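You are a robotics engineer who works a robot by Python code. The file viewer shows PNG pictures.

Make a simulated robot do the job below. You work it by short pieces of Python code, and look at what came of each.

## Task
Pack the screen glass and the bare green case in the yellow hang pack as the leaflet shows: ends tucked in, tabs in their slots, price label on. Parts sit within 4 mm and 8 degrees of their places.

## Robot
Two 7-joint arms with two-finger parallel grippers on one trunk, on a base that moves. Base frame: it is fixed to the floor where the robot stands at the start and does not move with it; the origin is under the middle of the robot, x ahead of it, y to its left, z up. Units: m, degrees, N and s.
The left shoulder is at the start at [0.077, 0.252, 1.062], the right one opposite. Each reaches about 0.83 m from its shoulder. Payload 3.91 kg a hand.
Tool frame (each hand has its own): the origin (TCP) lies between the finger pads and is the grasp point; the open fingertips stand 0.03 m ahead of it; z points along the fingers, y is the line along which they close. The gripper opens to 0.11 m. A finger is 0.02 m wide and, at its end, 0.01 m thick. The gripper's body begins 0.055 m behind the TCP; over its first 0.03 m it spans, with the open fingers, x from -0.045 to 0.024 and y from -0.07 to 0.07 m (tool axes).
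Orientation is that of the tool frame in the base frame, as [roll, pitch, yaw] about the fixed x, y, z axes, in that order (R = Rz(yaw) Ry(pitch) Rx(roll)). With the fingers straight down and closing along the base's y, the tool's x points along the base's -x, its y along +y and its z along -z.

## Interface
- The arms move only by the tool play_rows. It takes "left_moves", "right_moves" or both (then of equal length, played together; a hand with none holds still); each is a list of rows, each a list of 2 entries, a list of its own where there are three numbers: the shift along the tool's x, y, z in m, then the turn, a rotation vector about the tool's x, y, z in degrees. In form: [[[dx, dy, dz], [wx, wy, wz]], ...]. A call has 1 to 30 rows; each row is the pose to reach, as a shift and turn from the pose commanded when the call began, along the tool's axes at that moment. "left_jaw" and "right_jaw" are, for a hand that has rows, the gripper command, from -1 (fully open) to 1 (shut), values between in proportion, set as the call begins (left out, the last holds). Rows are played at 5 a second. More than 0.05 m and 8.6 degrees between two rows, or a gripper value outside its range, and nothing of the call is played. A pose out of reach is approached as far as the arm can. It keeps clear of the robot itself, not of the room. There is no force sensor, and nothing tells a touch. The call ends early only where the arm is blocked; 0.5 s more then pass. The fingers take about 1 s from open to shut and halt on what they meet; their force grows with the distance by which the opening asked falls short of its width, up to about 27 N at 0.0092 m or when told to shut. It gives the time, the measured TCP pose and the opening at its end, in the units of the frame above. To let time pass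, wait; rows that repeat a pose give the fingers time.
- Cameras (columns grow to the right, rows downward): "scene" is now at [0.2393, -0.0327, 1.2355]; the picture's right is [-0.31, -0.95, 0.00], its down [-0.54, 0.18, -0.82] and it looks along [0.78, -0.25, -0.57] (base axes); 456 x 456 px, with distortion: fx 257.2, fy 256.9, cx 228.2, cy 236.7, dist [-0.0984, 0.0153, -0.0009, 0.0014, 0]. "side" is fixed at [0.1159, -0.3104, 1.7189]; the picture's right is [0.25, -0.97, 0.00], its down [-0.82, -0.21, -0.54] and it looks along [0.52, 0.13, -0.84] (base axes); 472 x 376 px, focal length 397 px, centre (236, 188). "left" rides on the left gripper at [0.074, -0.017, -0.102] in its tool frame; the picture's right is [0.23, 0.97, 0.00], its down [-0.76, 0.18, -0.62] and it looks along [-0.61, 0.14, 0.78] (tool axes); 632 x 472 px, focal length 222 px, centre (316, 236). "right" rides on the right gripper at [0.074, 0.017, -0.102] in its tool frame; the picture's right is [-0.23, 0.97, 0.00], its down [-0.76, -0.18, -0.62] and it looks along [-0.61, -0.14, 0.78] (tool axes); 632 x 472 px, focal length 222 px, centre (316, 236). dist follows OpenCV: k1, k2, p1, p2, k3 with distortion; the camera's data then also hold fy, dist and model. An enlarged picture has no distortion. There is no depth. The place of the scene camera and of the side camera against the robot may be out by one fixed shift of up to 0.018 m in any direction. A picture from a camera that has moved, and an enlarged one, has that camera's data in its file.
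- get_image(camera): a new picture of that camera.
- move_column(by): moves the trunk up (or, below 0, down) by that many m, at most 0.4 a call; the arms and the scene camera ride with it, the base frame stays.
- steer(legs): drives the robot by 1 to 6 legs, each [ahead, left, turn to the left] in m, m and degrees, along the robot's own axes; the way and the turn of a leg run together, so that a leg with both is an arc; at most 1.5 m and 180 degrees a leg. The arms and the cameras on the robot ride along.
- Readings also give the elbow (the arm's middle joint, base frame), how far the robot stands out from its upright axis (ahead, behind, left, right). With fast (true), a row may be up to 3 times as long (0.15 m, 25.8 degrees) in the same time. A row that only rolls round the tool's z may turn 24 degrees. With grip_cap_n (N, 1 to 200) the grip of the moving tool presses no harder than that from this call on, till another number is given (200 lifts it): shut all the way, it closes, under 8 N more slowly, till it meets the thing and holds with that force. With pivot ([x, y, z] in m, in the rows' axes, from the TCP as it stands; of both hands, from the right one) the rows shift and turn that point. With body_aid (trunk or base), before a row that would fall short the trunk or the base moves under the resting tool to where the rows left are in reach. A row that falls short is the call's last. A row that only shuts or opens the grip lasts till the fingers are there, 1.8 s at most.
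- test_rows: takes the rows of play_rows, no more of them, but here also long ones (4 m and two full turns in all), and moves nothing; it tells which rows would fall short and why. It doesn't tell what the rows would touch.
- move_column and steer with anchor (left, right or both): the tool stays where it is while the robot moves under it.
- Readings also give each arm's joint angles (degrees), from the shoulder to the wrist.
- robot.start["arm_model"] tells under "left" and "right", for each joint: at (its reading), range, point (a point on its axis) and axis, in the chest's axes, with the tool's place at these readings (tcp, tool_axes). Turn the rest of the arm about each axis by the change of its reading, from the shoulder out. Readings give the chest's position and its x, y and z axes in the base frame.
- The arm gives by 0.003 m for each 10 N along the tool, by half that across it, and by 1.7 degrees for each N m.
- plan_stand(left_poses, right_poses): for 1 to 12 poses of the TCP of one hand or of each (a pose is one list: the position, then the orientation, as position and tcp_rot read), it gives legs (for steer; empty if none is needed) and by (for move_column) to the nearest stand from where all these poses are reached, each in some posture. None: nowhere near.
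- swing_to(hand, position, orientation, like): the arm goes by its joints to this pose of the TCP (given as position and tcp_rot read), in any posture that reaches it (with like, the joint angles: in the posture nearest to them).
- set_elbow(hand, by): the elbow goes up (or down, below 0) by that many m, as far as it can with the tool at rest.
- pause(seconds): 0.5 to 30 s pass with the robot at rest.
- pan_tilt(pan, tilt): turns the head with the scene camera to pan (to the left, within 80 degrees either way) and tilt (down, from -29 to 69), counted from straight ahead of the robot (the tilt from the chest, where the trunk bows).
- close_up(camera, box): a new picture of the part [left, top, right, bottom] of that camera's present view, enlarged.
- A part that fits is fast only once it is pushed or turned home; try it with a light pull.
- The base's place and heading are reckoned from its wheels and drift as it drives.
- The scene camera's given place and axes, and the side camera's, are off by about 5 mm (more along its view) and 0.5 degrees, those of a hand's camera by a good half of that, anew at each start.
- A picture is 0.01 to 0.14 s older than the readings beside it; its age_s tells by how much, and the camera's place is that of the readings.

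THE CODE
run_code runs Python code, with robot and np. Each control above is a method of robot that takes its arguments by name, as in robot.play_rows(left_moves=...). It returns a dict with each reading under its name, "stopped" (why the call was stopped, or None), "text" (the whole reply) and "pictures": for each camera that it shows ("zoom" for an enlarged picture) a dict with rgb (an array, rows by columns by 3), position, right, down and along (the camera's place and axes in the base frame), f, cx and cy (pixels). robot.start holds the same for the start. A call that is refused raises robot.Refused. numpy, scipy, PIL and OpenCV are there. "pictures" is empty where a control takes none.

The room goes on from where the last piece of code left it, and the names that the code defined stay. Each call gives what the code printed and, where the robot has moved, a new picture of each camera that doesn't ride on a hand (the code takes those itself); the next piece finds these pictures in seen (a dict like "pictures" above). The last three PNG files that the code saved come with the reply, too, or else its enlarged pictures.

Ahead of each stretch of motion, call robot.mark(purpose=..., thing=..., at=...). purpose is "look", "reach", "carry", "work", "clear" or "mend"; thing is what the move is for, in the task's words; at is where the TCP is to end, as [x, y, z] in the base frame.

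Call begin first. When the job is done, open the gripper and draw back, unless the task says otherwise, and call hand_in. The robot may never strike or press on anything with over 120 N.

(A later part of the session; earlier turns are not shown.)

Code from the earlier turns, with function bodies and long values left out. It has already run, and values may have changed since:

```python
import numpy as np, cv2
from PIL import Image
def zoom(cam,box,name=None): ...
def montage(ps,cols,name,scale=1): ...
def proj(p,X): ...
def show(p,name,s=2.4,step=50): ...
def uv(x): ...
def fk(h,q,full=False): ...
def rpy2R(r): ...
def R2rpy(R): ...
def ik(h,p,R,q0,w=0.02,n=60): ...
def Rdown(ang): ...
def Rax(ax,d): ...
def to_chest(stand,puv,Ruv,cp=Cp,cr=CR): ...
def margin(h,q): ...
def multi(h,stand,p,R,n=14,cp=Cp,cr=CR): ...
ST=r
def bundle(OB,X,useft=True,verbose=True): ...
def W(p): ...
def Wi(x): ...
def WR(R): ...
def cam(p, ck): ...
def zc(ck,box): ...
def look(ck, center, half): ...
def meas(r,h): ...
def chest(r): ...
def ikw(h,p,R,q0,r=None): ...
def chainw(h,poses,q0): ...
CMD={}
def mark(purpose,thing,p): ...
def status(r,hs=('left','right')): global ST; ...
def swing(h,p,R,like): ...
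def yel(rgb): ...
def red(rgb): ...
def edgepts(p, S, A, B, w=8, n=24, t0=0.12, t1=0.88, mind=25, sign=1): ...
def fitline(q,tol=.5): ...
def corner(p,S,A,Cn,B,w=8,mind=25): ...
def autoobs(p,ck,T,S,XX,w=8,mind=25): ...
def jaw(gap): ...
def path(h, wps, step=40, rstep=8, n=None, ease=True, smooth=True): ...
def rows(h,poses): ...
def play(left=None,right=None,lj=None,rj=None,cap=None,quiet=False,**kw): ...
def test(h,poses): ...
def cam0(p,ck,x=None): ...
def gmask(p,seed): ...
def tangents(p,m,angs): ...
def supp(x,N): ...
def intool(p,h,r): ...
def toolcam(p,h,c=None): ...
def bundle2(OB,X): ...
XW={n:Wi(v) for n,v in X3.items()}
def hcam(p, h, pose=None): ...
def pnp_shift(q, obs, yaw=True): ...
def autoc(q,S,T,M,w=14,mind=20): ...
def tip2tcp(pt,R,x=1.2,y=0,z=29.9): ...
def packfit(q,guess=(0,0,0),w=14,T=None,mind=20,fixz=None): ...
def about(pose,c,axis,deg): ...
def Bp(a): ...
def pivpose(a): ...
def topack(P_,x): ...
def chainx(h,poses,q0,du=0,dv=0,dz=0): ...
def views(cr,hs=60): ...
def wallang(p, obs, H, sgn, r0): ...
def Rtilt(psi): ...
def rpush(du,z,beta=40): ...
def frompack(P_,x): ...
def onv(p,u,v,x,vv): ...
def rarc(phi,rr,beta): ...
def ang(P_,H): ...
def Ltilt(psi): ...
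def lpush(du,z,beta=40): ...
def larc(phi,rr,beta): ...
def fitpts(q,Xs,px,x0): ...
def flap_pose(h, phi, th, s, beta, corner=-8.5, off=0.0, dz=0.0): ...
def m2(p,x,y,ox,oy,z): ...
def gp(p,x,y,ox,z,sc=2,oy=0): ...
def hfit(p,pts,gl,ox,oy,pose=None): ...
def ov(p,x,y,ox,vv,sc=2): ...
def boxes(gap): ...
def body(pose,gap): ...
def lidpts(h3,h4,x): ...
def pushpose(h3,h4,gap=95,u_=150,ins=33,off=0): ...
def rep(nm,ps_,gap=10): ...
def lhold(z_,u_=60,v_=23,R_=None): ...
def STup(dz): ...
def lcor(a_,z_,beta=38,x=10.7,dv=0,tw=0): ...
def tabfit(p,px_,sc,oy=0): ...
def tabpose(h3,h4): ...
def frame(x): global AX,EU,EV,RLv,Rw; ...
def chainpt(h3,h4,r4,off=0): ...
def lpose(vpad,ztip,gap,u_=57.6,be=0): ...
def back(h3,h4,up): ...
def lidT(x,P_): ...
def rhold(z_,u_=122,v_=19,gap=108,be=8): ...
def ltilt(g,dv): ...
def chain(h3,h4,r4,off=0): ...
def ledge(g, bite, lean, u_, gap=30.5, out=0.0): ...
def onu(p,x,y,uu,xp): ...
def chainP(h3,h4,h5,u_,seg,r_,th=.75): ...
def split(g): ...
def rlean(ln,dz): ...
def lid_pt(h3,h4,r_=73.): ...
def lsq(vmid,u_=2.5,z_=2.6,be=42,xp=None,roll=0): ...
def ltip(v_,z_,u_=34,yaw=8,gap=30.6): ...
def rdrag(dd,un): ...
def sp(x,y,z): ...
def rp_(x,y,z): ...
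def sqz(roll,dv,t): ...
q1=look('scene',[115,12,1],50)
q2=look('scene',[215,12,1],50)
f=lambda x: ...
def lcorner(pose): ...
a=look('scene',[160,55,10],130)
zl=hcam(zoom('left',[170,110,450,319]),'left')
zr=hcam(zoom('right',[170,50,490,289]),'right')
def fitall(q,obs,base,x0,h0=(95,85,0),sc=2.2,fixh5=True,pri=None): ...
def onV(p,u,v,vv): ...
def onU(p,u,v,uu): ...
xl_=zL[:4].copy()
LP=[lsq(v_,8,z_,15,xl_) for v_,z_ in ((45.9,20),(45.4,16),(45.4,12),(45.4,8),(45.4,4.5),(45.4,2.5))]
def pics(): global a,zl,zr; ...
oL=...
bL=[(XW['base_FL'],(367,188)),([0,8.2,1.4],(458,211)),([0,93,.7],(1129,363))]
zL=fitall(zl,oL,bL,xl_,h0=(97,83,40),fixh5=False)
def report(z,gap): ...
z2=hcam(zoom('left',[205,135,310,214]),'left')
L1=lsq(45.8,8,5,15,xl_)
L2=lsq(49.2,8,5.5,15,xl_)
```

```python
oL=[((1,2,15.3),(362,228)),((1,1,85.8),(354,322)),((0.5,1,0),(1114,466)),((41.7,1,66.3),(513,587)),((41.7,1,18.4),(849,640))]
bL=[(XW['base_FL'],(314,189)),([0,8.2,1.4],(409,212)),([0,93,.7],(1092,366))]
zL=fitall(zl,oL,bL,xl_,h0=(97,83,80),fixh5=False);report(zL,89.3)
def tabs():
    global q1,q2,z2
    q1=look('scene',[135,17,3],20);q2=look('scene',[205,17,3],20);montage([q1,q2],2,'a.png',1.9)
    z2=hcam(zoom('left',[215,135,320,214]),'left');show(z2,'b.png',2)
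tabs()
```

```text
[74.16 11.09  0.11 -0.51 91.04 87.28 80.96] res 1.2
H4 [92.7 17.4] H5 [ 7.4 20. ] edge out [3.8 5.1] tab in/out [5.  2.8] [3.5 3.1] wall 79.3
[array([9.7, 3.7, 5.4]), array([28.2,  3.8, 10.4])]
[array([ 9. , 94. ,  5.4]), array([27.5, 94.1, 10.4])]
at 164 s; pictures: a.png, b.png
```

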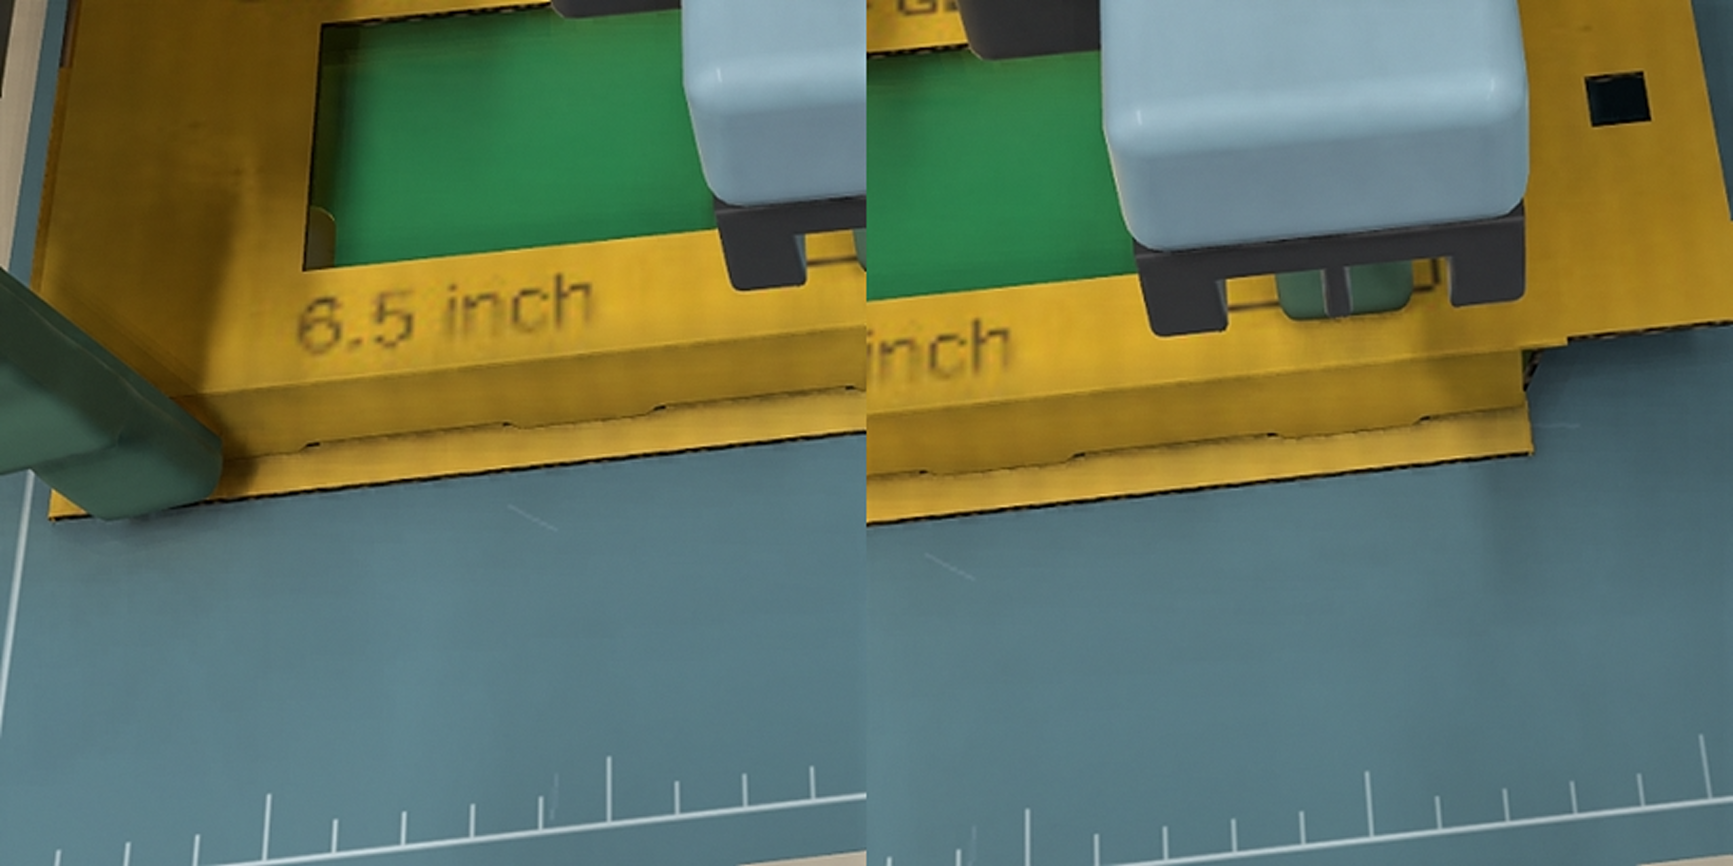

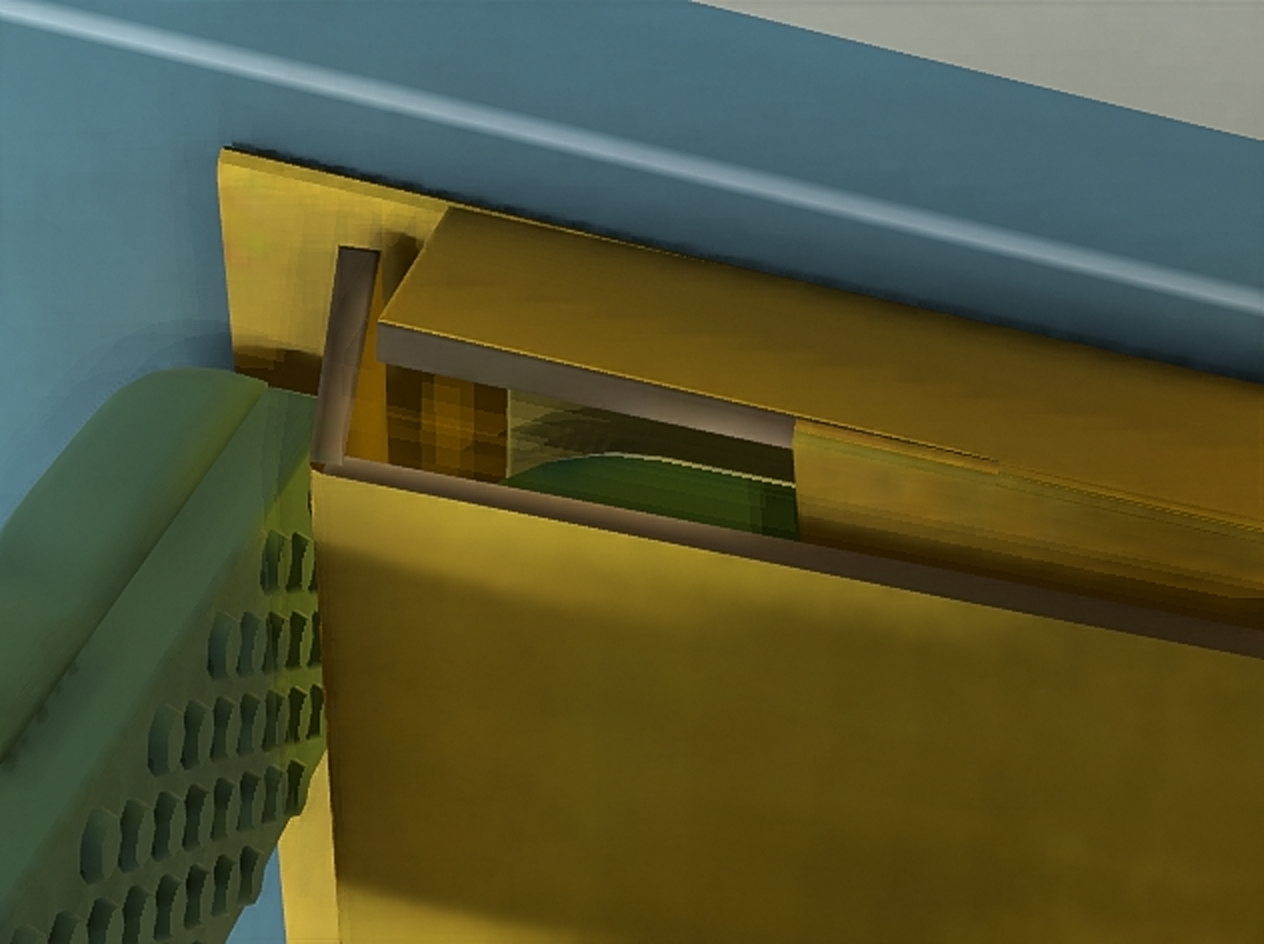

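```python
L1=lsq(49.2,8,3.5,15,xl_);L2=lsq(50.4,8,3,15,xl_);L3=lsq(50.4,8,2.6,15,xl_)
mark('work','tabs in their slots',L3[0])
r=play(left=[L1],right=[(np.array([212,37.5,46.5]),Rdown(0))])
r=play(left=[L2,L3],right=[(np.array([212,37.5,45.5]),Rdown(0)),(np.array([212,37.5,44.5]),Rdown(0))],lj=jaw(83.4))
tabs();zl=hcam(zoom('left',[170,110,450,319]),'left');show(zl,'c.png',2.2)
```

```text
left: [84.5 61.7 35.9] gap 89.1 dcmd [-1.5  1.1  0.3] drot [-0.3 -0.1  0.2] q [ 135.   35. -123.  113.  102.  -50.  -21.]
right: [214.2  36.6  51.8] gap 0.0 dcmd [ 2.2 -0.9  5.3] drot [-0.1  0.1  0.2] q [ 131.   12. -112.  104.  100.  -68.   -3.]
t 164.5 chest [0.3284, 0.1763, 1.1467]
left: [85.  63.  35.9] gap 87.5 dcmd [-1.   1.2  1.2] drot [0.3 0.  0.4] q [ 135.   35. -123.  113.  102.  -50.  -21.]
right: [212.9  36.6  49.6] gap 0.0 dcmd [ 0.9 -0.9  5.1] drot [-0.1 -0.1  0.3] q [ 131.   12. -112.  104.  100.  -68.   -3.]
t 165.1 chest [0.3282, 0.1763, 1.1466]
at 165 s; pictures: scene, side, a.png, b.png, c.png
```

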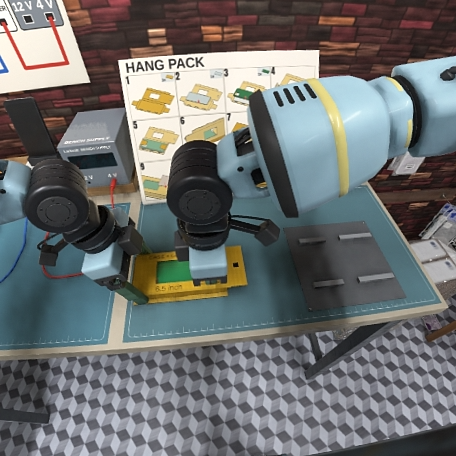

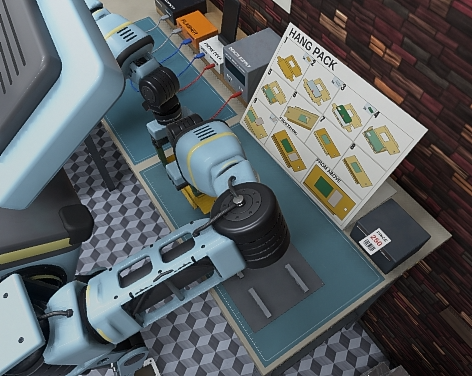

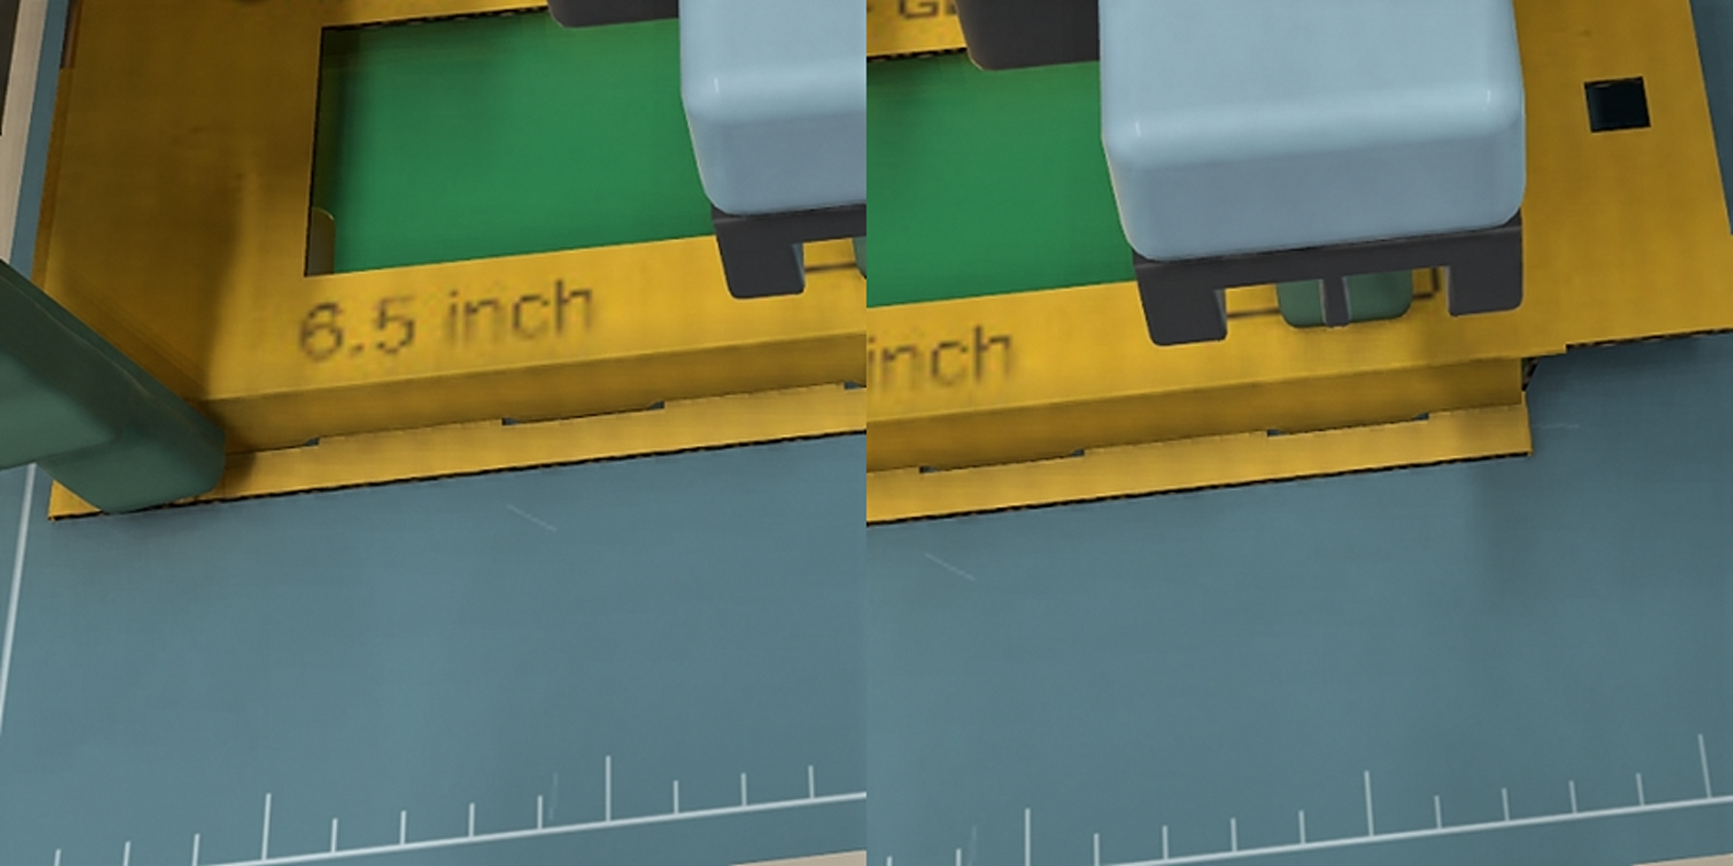

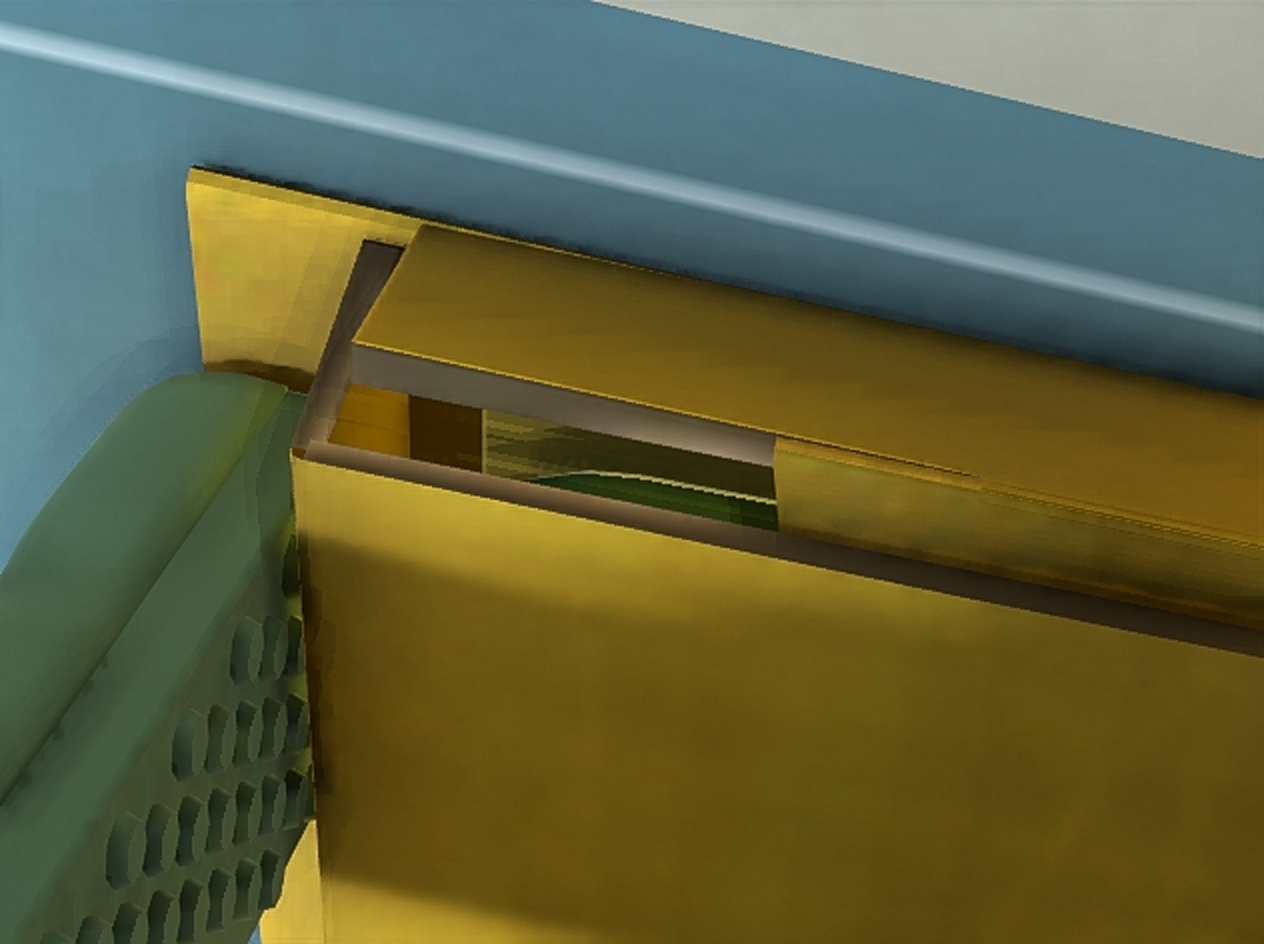

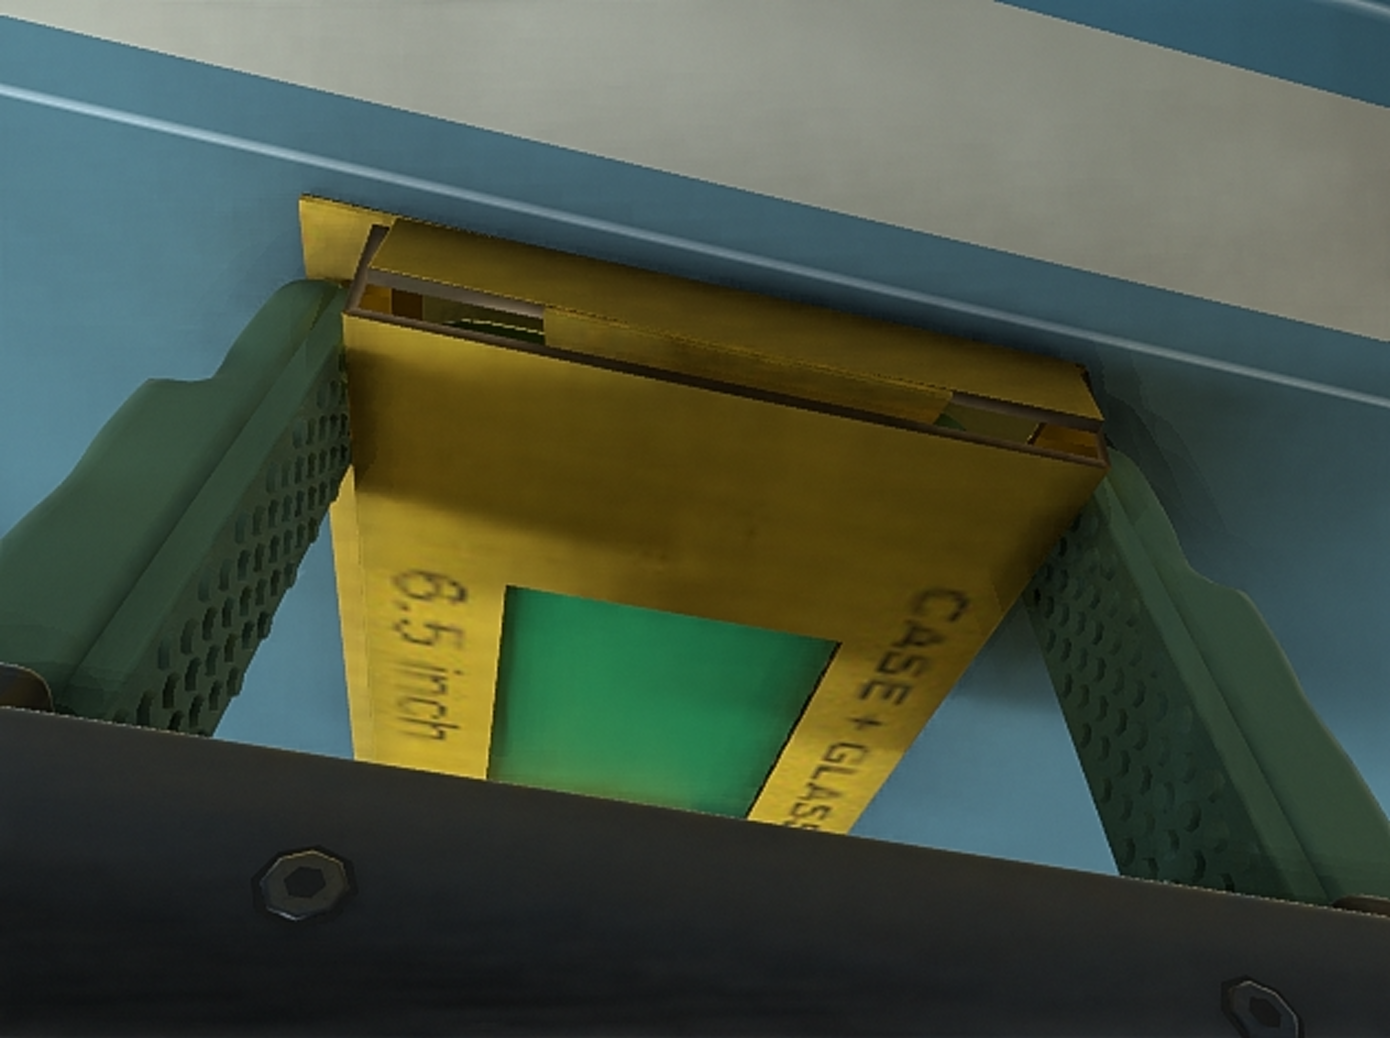

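```python
oL=[((1,2,15.3),(372,225)),((1,1,85.8),(344,314)),((0.5,1,0),(1108,467)),((41.7,1,66.3),(506,585)),((41.7,1,18.4),(842,643))]
bL=[(XW['base_FL'],(300,198)),([0,8.2,1.4],(398,220)),([0,93,.7],(1084,368))]
zL=fitall(zl,oL,bL,xl_,h0=(92,88,88),fixh5=False);report(zL,87.5)
q=zc('scene',np.array([165,272,241,348]));show(q,'a.png',3.2)
zr=hcam(zoom('right',[300,120,405,199]),'right');show(zr,'b.png',2)
```

```text
[74.26 11.94 -1.65  0.07 91.5  88.43 87.13] res 2.0
H4 [92.6 17.4] H5 [ 7.3 17.5] edge out [5.7 2.3] tab in/out [7.1 0.2] [5.6 0.3] wall 87.1
[array([9.1, 5.7, 4.2]), array([27.7,  5.7,  9.2])]
[array([ 9.3, 94.2,  4.2]), array([27.9, 94.2,  9.2])]
at 165 s; pictures: a.png, b.png
```

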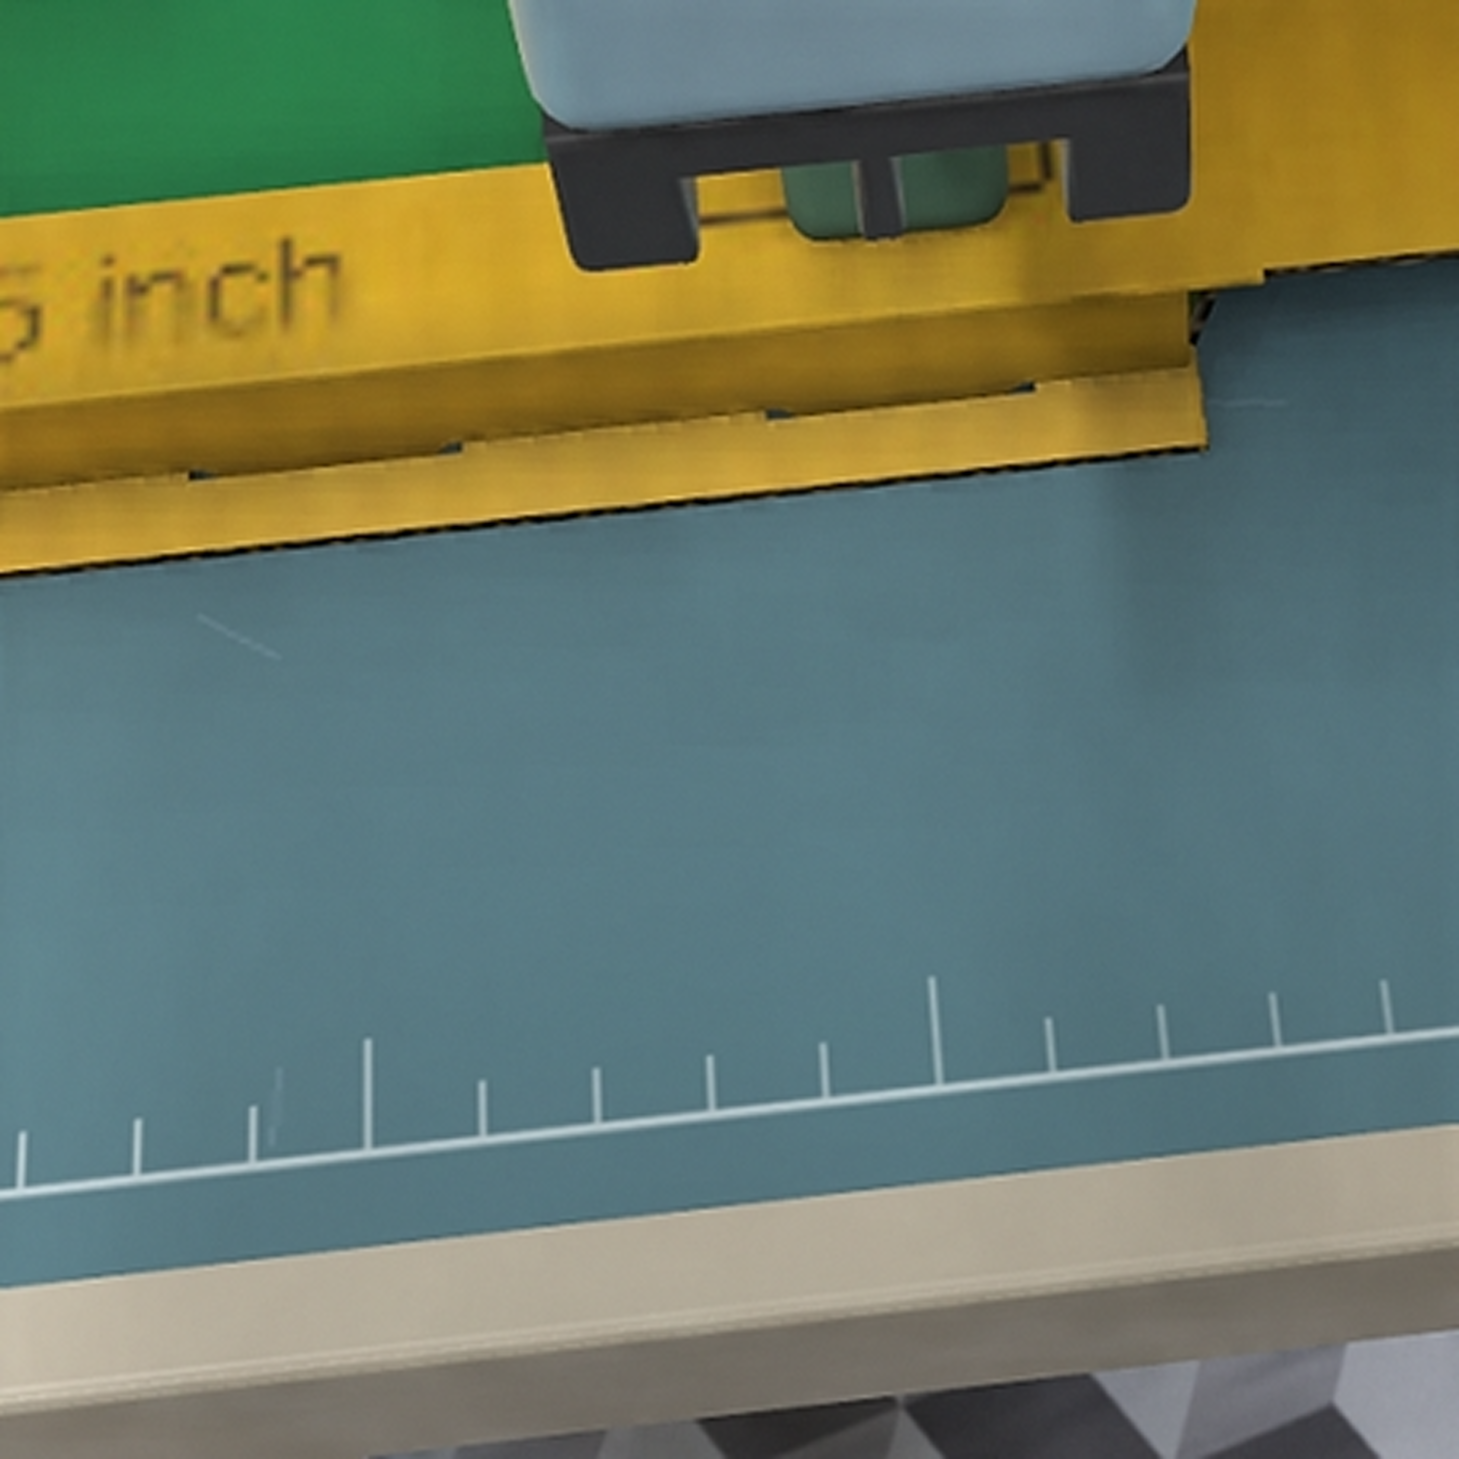

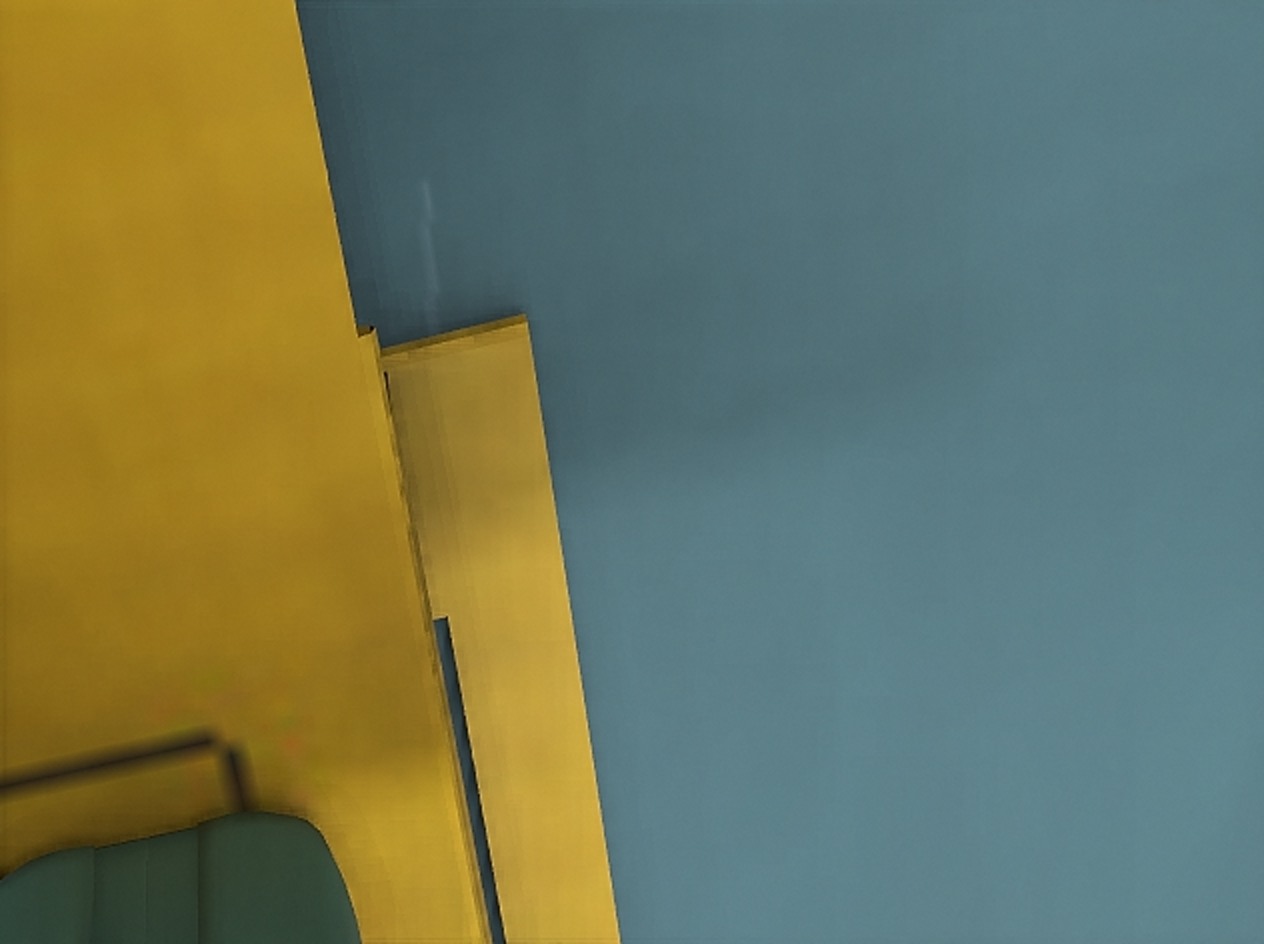

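```python
def wallpt(side,a_,v_,L=13.6,th=.75):
    a_=np.radians(a_);uh=.3 if side<0 else 167.1
    return np.array([uh+side*(L*np.cos(a_)+th*np.sin(a_)),v_,.75+L*np.sin(a_)-th*np.cos(a_)])
for a_ in (76,80,84,88,92):
    print(a_,(proj(z2,frompack(wallpt(-1,a_,8.2),zL[:4]))*2).round(0),(proj(z2,frompack(wallpt(-1,a_,8.2,th=-.75),zL[:4]))*2).round(0),(proj(zl,frompack(wallpt(-1,a_,90.5),zL[:4]))*2.2).round(0))
print((proj(z2,frompack(wallpt(-1,82,8.2,L=0),zL[:4]))*2).round(0),(proj(z2,frompack(XW['base_FL'],zL[:4]))*2).round(0),(proj(z2,frompack(chainP(*zL[4:],1,1,85.8,-.75),zL[:4]))*2).round(0))
# right wall in the scene camera: average several enlarged pictures
qs=[look('scene',[243,20,8],10) for i in range(12)]
im=np.mean([k['rgb'].astype(float) for k in qs],0);q=qs[0]
cc=proj(q,[243,20,8]).astype(int);cr=im[cc[1]-50:cc[1]+50,cc[0]-50:cc[0]+50]
Image.fromarray(cv2.resize(np.clip(255*(cr/255)**.7,0,255).astype(np.uint8),None,fx=10,fy=10,interpolation=cv2.INTER_CUBIC)).save('a.png');print(cc)
xs_=np.array([74.4,11.3,0,0.])
for nm,X in [('FR',XW['base_FR']),('fwtop',chainP(91.5,88.4,87,166.4,2,0,-.75)),('fwbot',chainP(91.5,88.4,87,166.4,2,15.3,-.75))]+[('w%d %d'%(a_,L),wallpt(1,a_,8.2,L)) for a_ in (76,82,88) for L in (1,10)]:
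    print(nm,((proj(q,frompack(X,xs_))-cc+50.5)*10).round(0))
```

```text
76 [352. 316.] [351. 349.] [1099.  414.]
80 [351. 337.] [351. 369.] [1096.  421.]
84 [351. 358.] [352. 388.] [1092.  428.]
88 [351. 377.] [352. 405.] [1088.  434.]
92 [352. 395.] [353. 422.] [1084.  440.]
[423. 207.] [188. 178.] [297. 462.]
[228 224]
FR [495. 945.]
fwtop [440. 436.]
fwbot [445. 696.]
w76 1 [491. 627.]
w76 10 [563. 487.]
w82 1 [488. 626.]
w82 10 [529. 486.]
w88 1 [484. 625.]
w88 10 [495. 487.]
at 165 s; pictures: a.png
```

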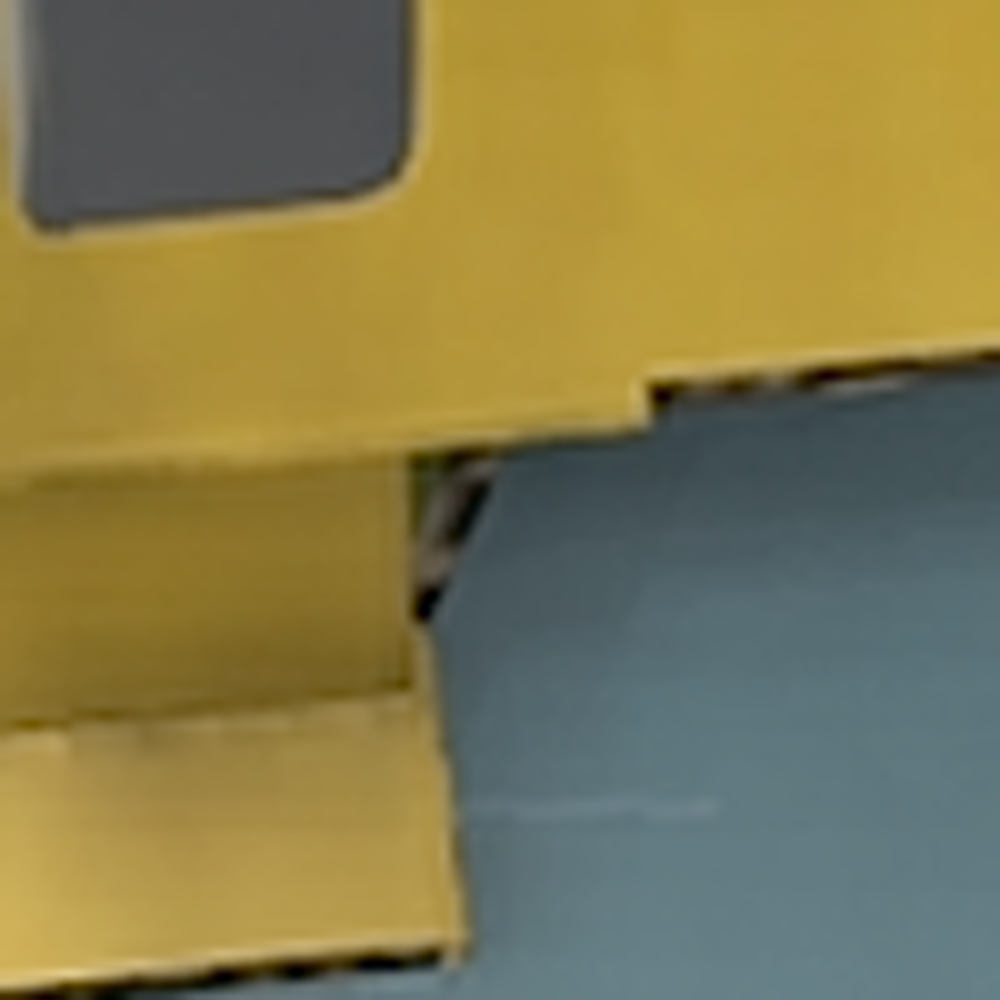

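```python
print('chest',Wi(ST['chest_position']) if 'chest_position' in ST else [k for k in ST])
print(Wi(ST['right_elbow']) if 'right_elbow' in ST else '')
xr=np.array([74.4,12.8,0,0.])
def rpush(u_,v_,z_,be,gap,yaw=0,rear=False):
    R_=Rax([0,0,1],yaw)@Rax([1,0,0],-be if rear else be)@Rdown(0)
    return (frompack([u_,v_,z_],xr)-R_@[-8.5,(-1 if rear else 1)*gap/2,30.3],R_)
am=robot.start['arm_model']['right']
print({k:(v if k!='joints' else [j['range'] for j in v]) for k,v in am.items()} if isinstance(am,dict) else am)
for be,yaw,rear in ((45,0,0),(45,10,0),(38,10,0),(50,25,0),(45,0,1)):
    p=rpush(172,87 if rear else 12,8,be,48,yaw,rear);print(be,yaw,rear,p[0].round(1))
    test('right',[(CMD['right'][0]+[20,0,25],CMD['right'][1]),(p[0]+[0,0,10],p[1]),p])
    try: print(np.round(ikw('right',p[0],p[1],np.array([131,12,-112,104,100,-68,-3.]))[0] if isinstance(ikw('right',p[0],p[1],np.array([131,12,-112,104,100,-68,-3.])),tuple) else ikw('right',p[0],p[1],np.array([131,12,-112,104,100,-68,-3.]))))
    except Exception as e: print(e)
```

```text
chest ['stopped', 'text', 'time', 'left_position', 'left_tcp_rot', 'left_finger_gap', 'left_joint angles', 'left_elbow', 'right_position', 'right_tcp_rot', 'right_finger_gap', 'right_joint angles', 'right_elbow', "left joints allow a turn about the tool's z of", "right joints allow a turn about the tool's z of", 'trunk travel left (down, up)', 'robot x, y, heading', 'stands out', 'chest position', 'chest axes', 'head pan, tilt', 'pictures']
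[498.5481  -6.8909 345.1806]
{'at': [57.16, 109.53, -5.28, 109.26, 114.07, -102.75, 16.89], 'range': [[-66.0, 170.0], [-23.0, 147.0], [-147.0, 147.0], [2.0, 144.0], [-164.0, 164.0], [-115.0, 115.0], [-172.0, 172.0]], 'point': [[0.02, -0.182, 0.0], [0.02, -0.252, 0.0], [-0.008, -0.3461, 0.0181], [-0.0551, -0.5666, 0.084], [0.009, -0.5659, 0.1644], [0.1492, -0.507, 0.3076], [0.1786, -0.507, 0.2611]], 'axis': [[0.0, -1.0, 0.0], [-0.5423, 0.0, -0.8402], [-0.2809, -0.9425, 0.1813], [-0.7386, 0.3329, 0.5862], [0.6712, 0.2818, 0.6857], [0.2436, -0.9574, 0.155], [0.5348, -0.0007, -0.845]], 'slides': [False, False, False, False, False, False, False], 'tcp': [0.2508, -0.5071, 0.1471], 'tool_axes': [[-0.845, 0.0018, -0.5348], [0.0019, 1.0, 0.0004], [0.5348, -0.0007, -0.845]]}
45 0 0 [254.9  20.3  46.4]
every row is in reach
[ 122.   16. -115.  133.   39.  -94.   35.]
45 10 0 [255.5  21.9  46.4]
every row is in reach
[ 115.   23. -110.  136.   31.  -90.   20.]
38 10 0 [254.7  26.5  46.7]
every row is in reach
[ 117.   24. -107.  133.   41.  -86.   15.]
50 25 0 [257.4  21.3  45.9]
every row is in reach
[ 104.   34. -104.  139.   17.  -80.   -1.]
45 0 1 [254.9 104.3  46.4]
every row is in reach
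[ 112.    3. -104.   47.  128. -110.  -44.]
at 165 s; pictures: scene, side
```

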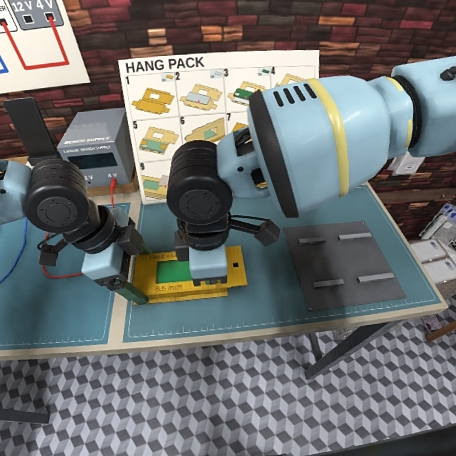

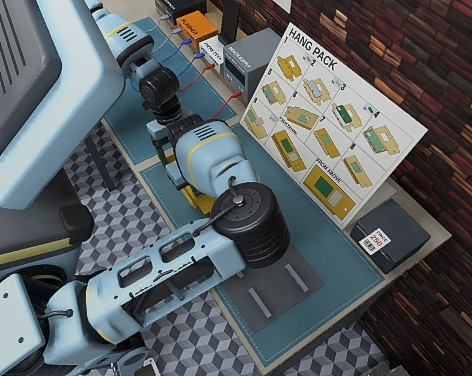

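```python
mark('clear','tabs in their slots',[213,37,54])
r=play(left=[lsq(50.4,8,3.5,15,xl_),lsq(50.4,8,5,15,xl_)],right=[(np.array([212,37.5,46]),Rdown(0)),(np.array([213,37,54]),Rdown(0))],lj=jaw(97))
tabs();zl=hcam(zoom('left',[170,110,450,319]),'left');show(zl,'c.png',2.2)
```

```text
left: [85.6 62.9 37.5] gap 97.5 dcmd [-0.4  1.1  0.4] drot [-0.2 -0.1  0.1] q [ 135.   35. -123.  112.  102.  -50.  -22.]
right: [214.6  37.4  55.7] gap 0.0 dcmd [1.6 0.4 1.7] drot [-0.1 -0.   0.4] q [ 132.   13. -112.  104.  100.  -69.   -3.]
t 166.2 chest [0.3289, 0.176, 1.1465]
at 166 s; pictures: scene, side, a.png, b.png, c.png
```

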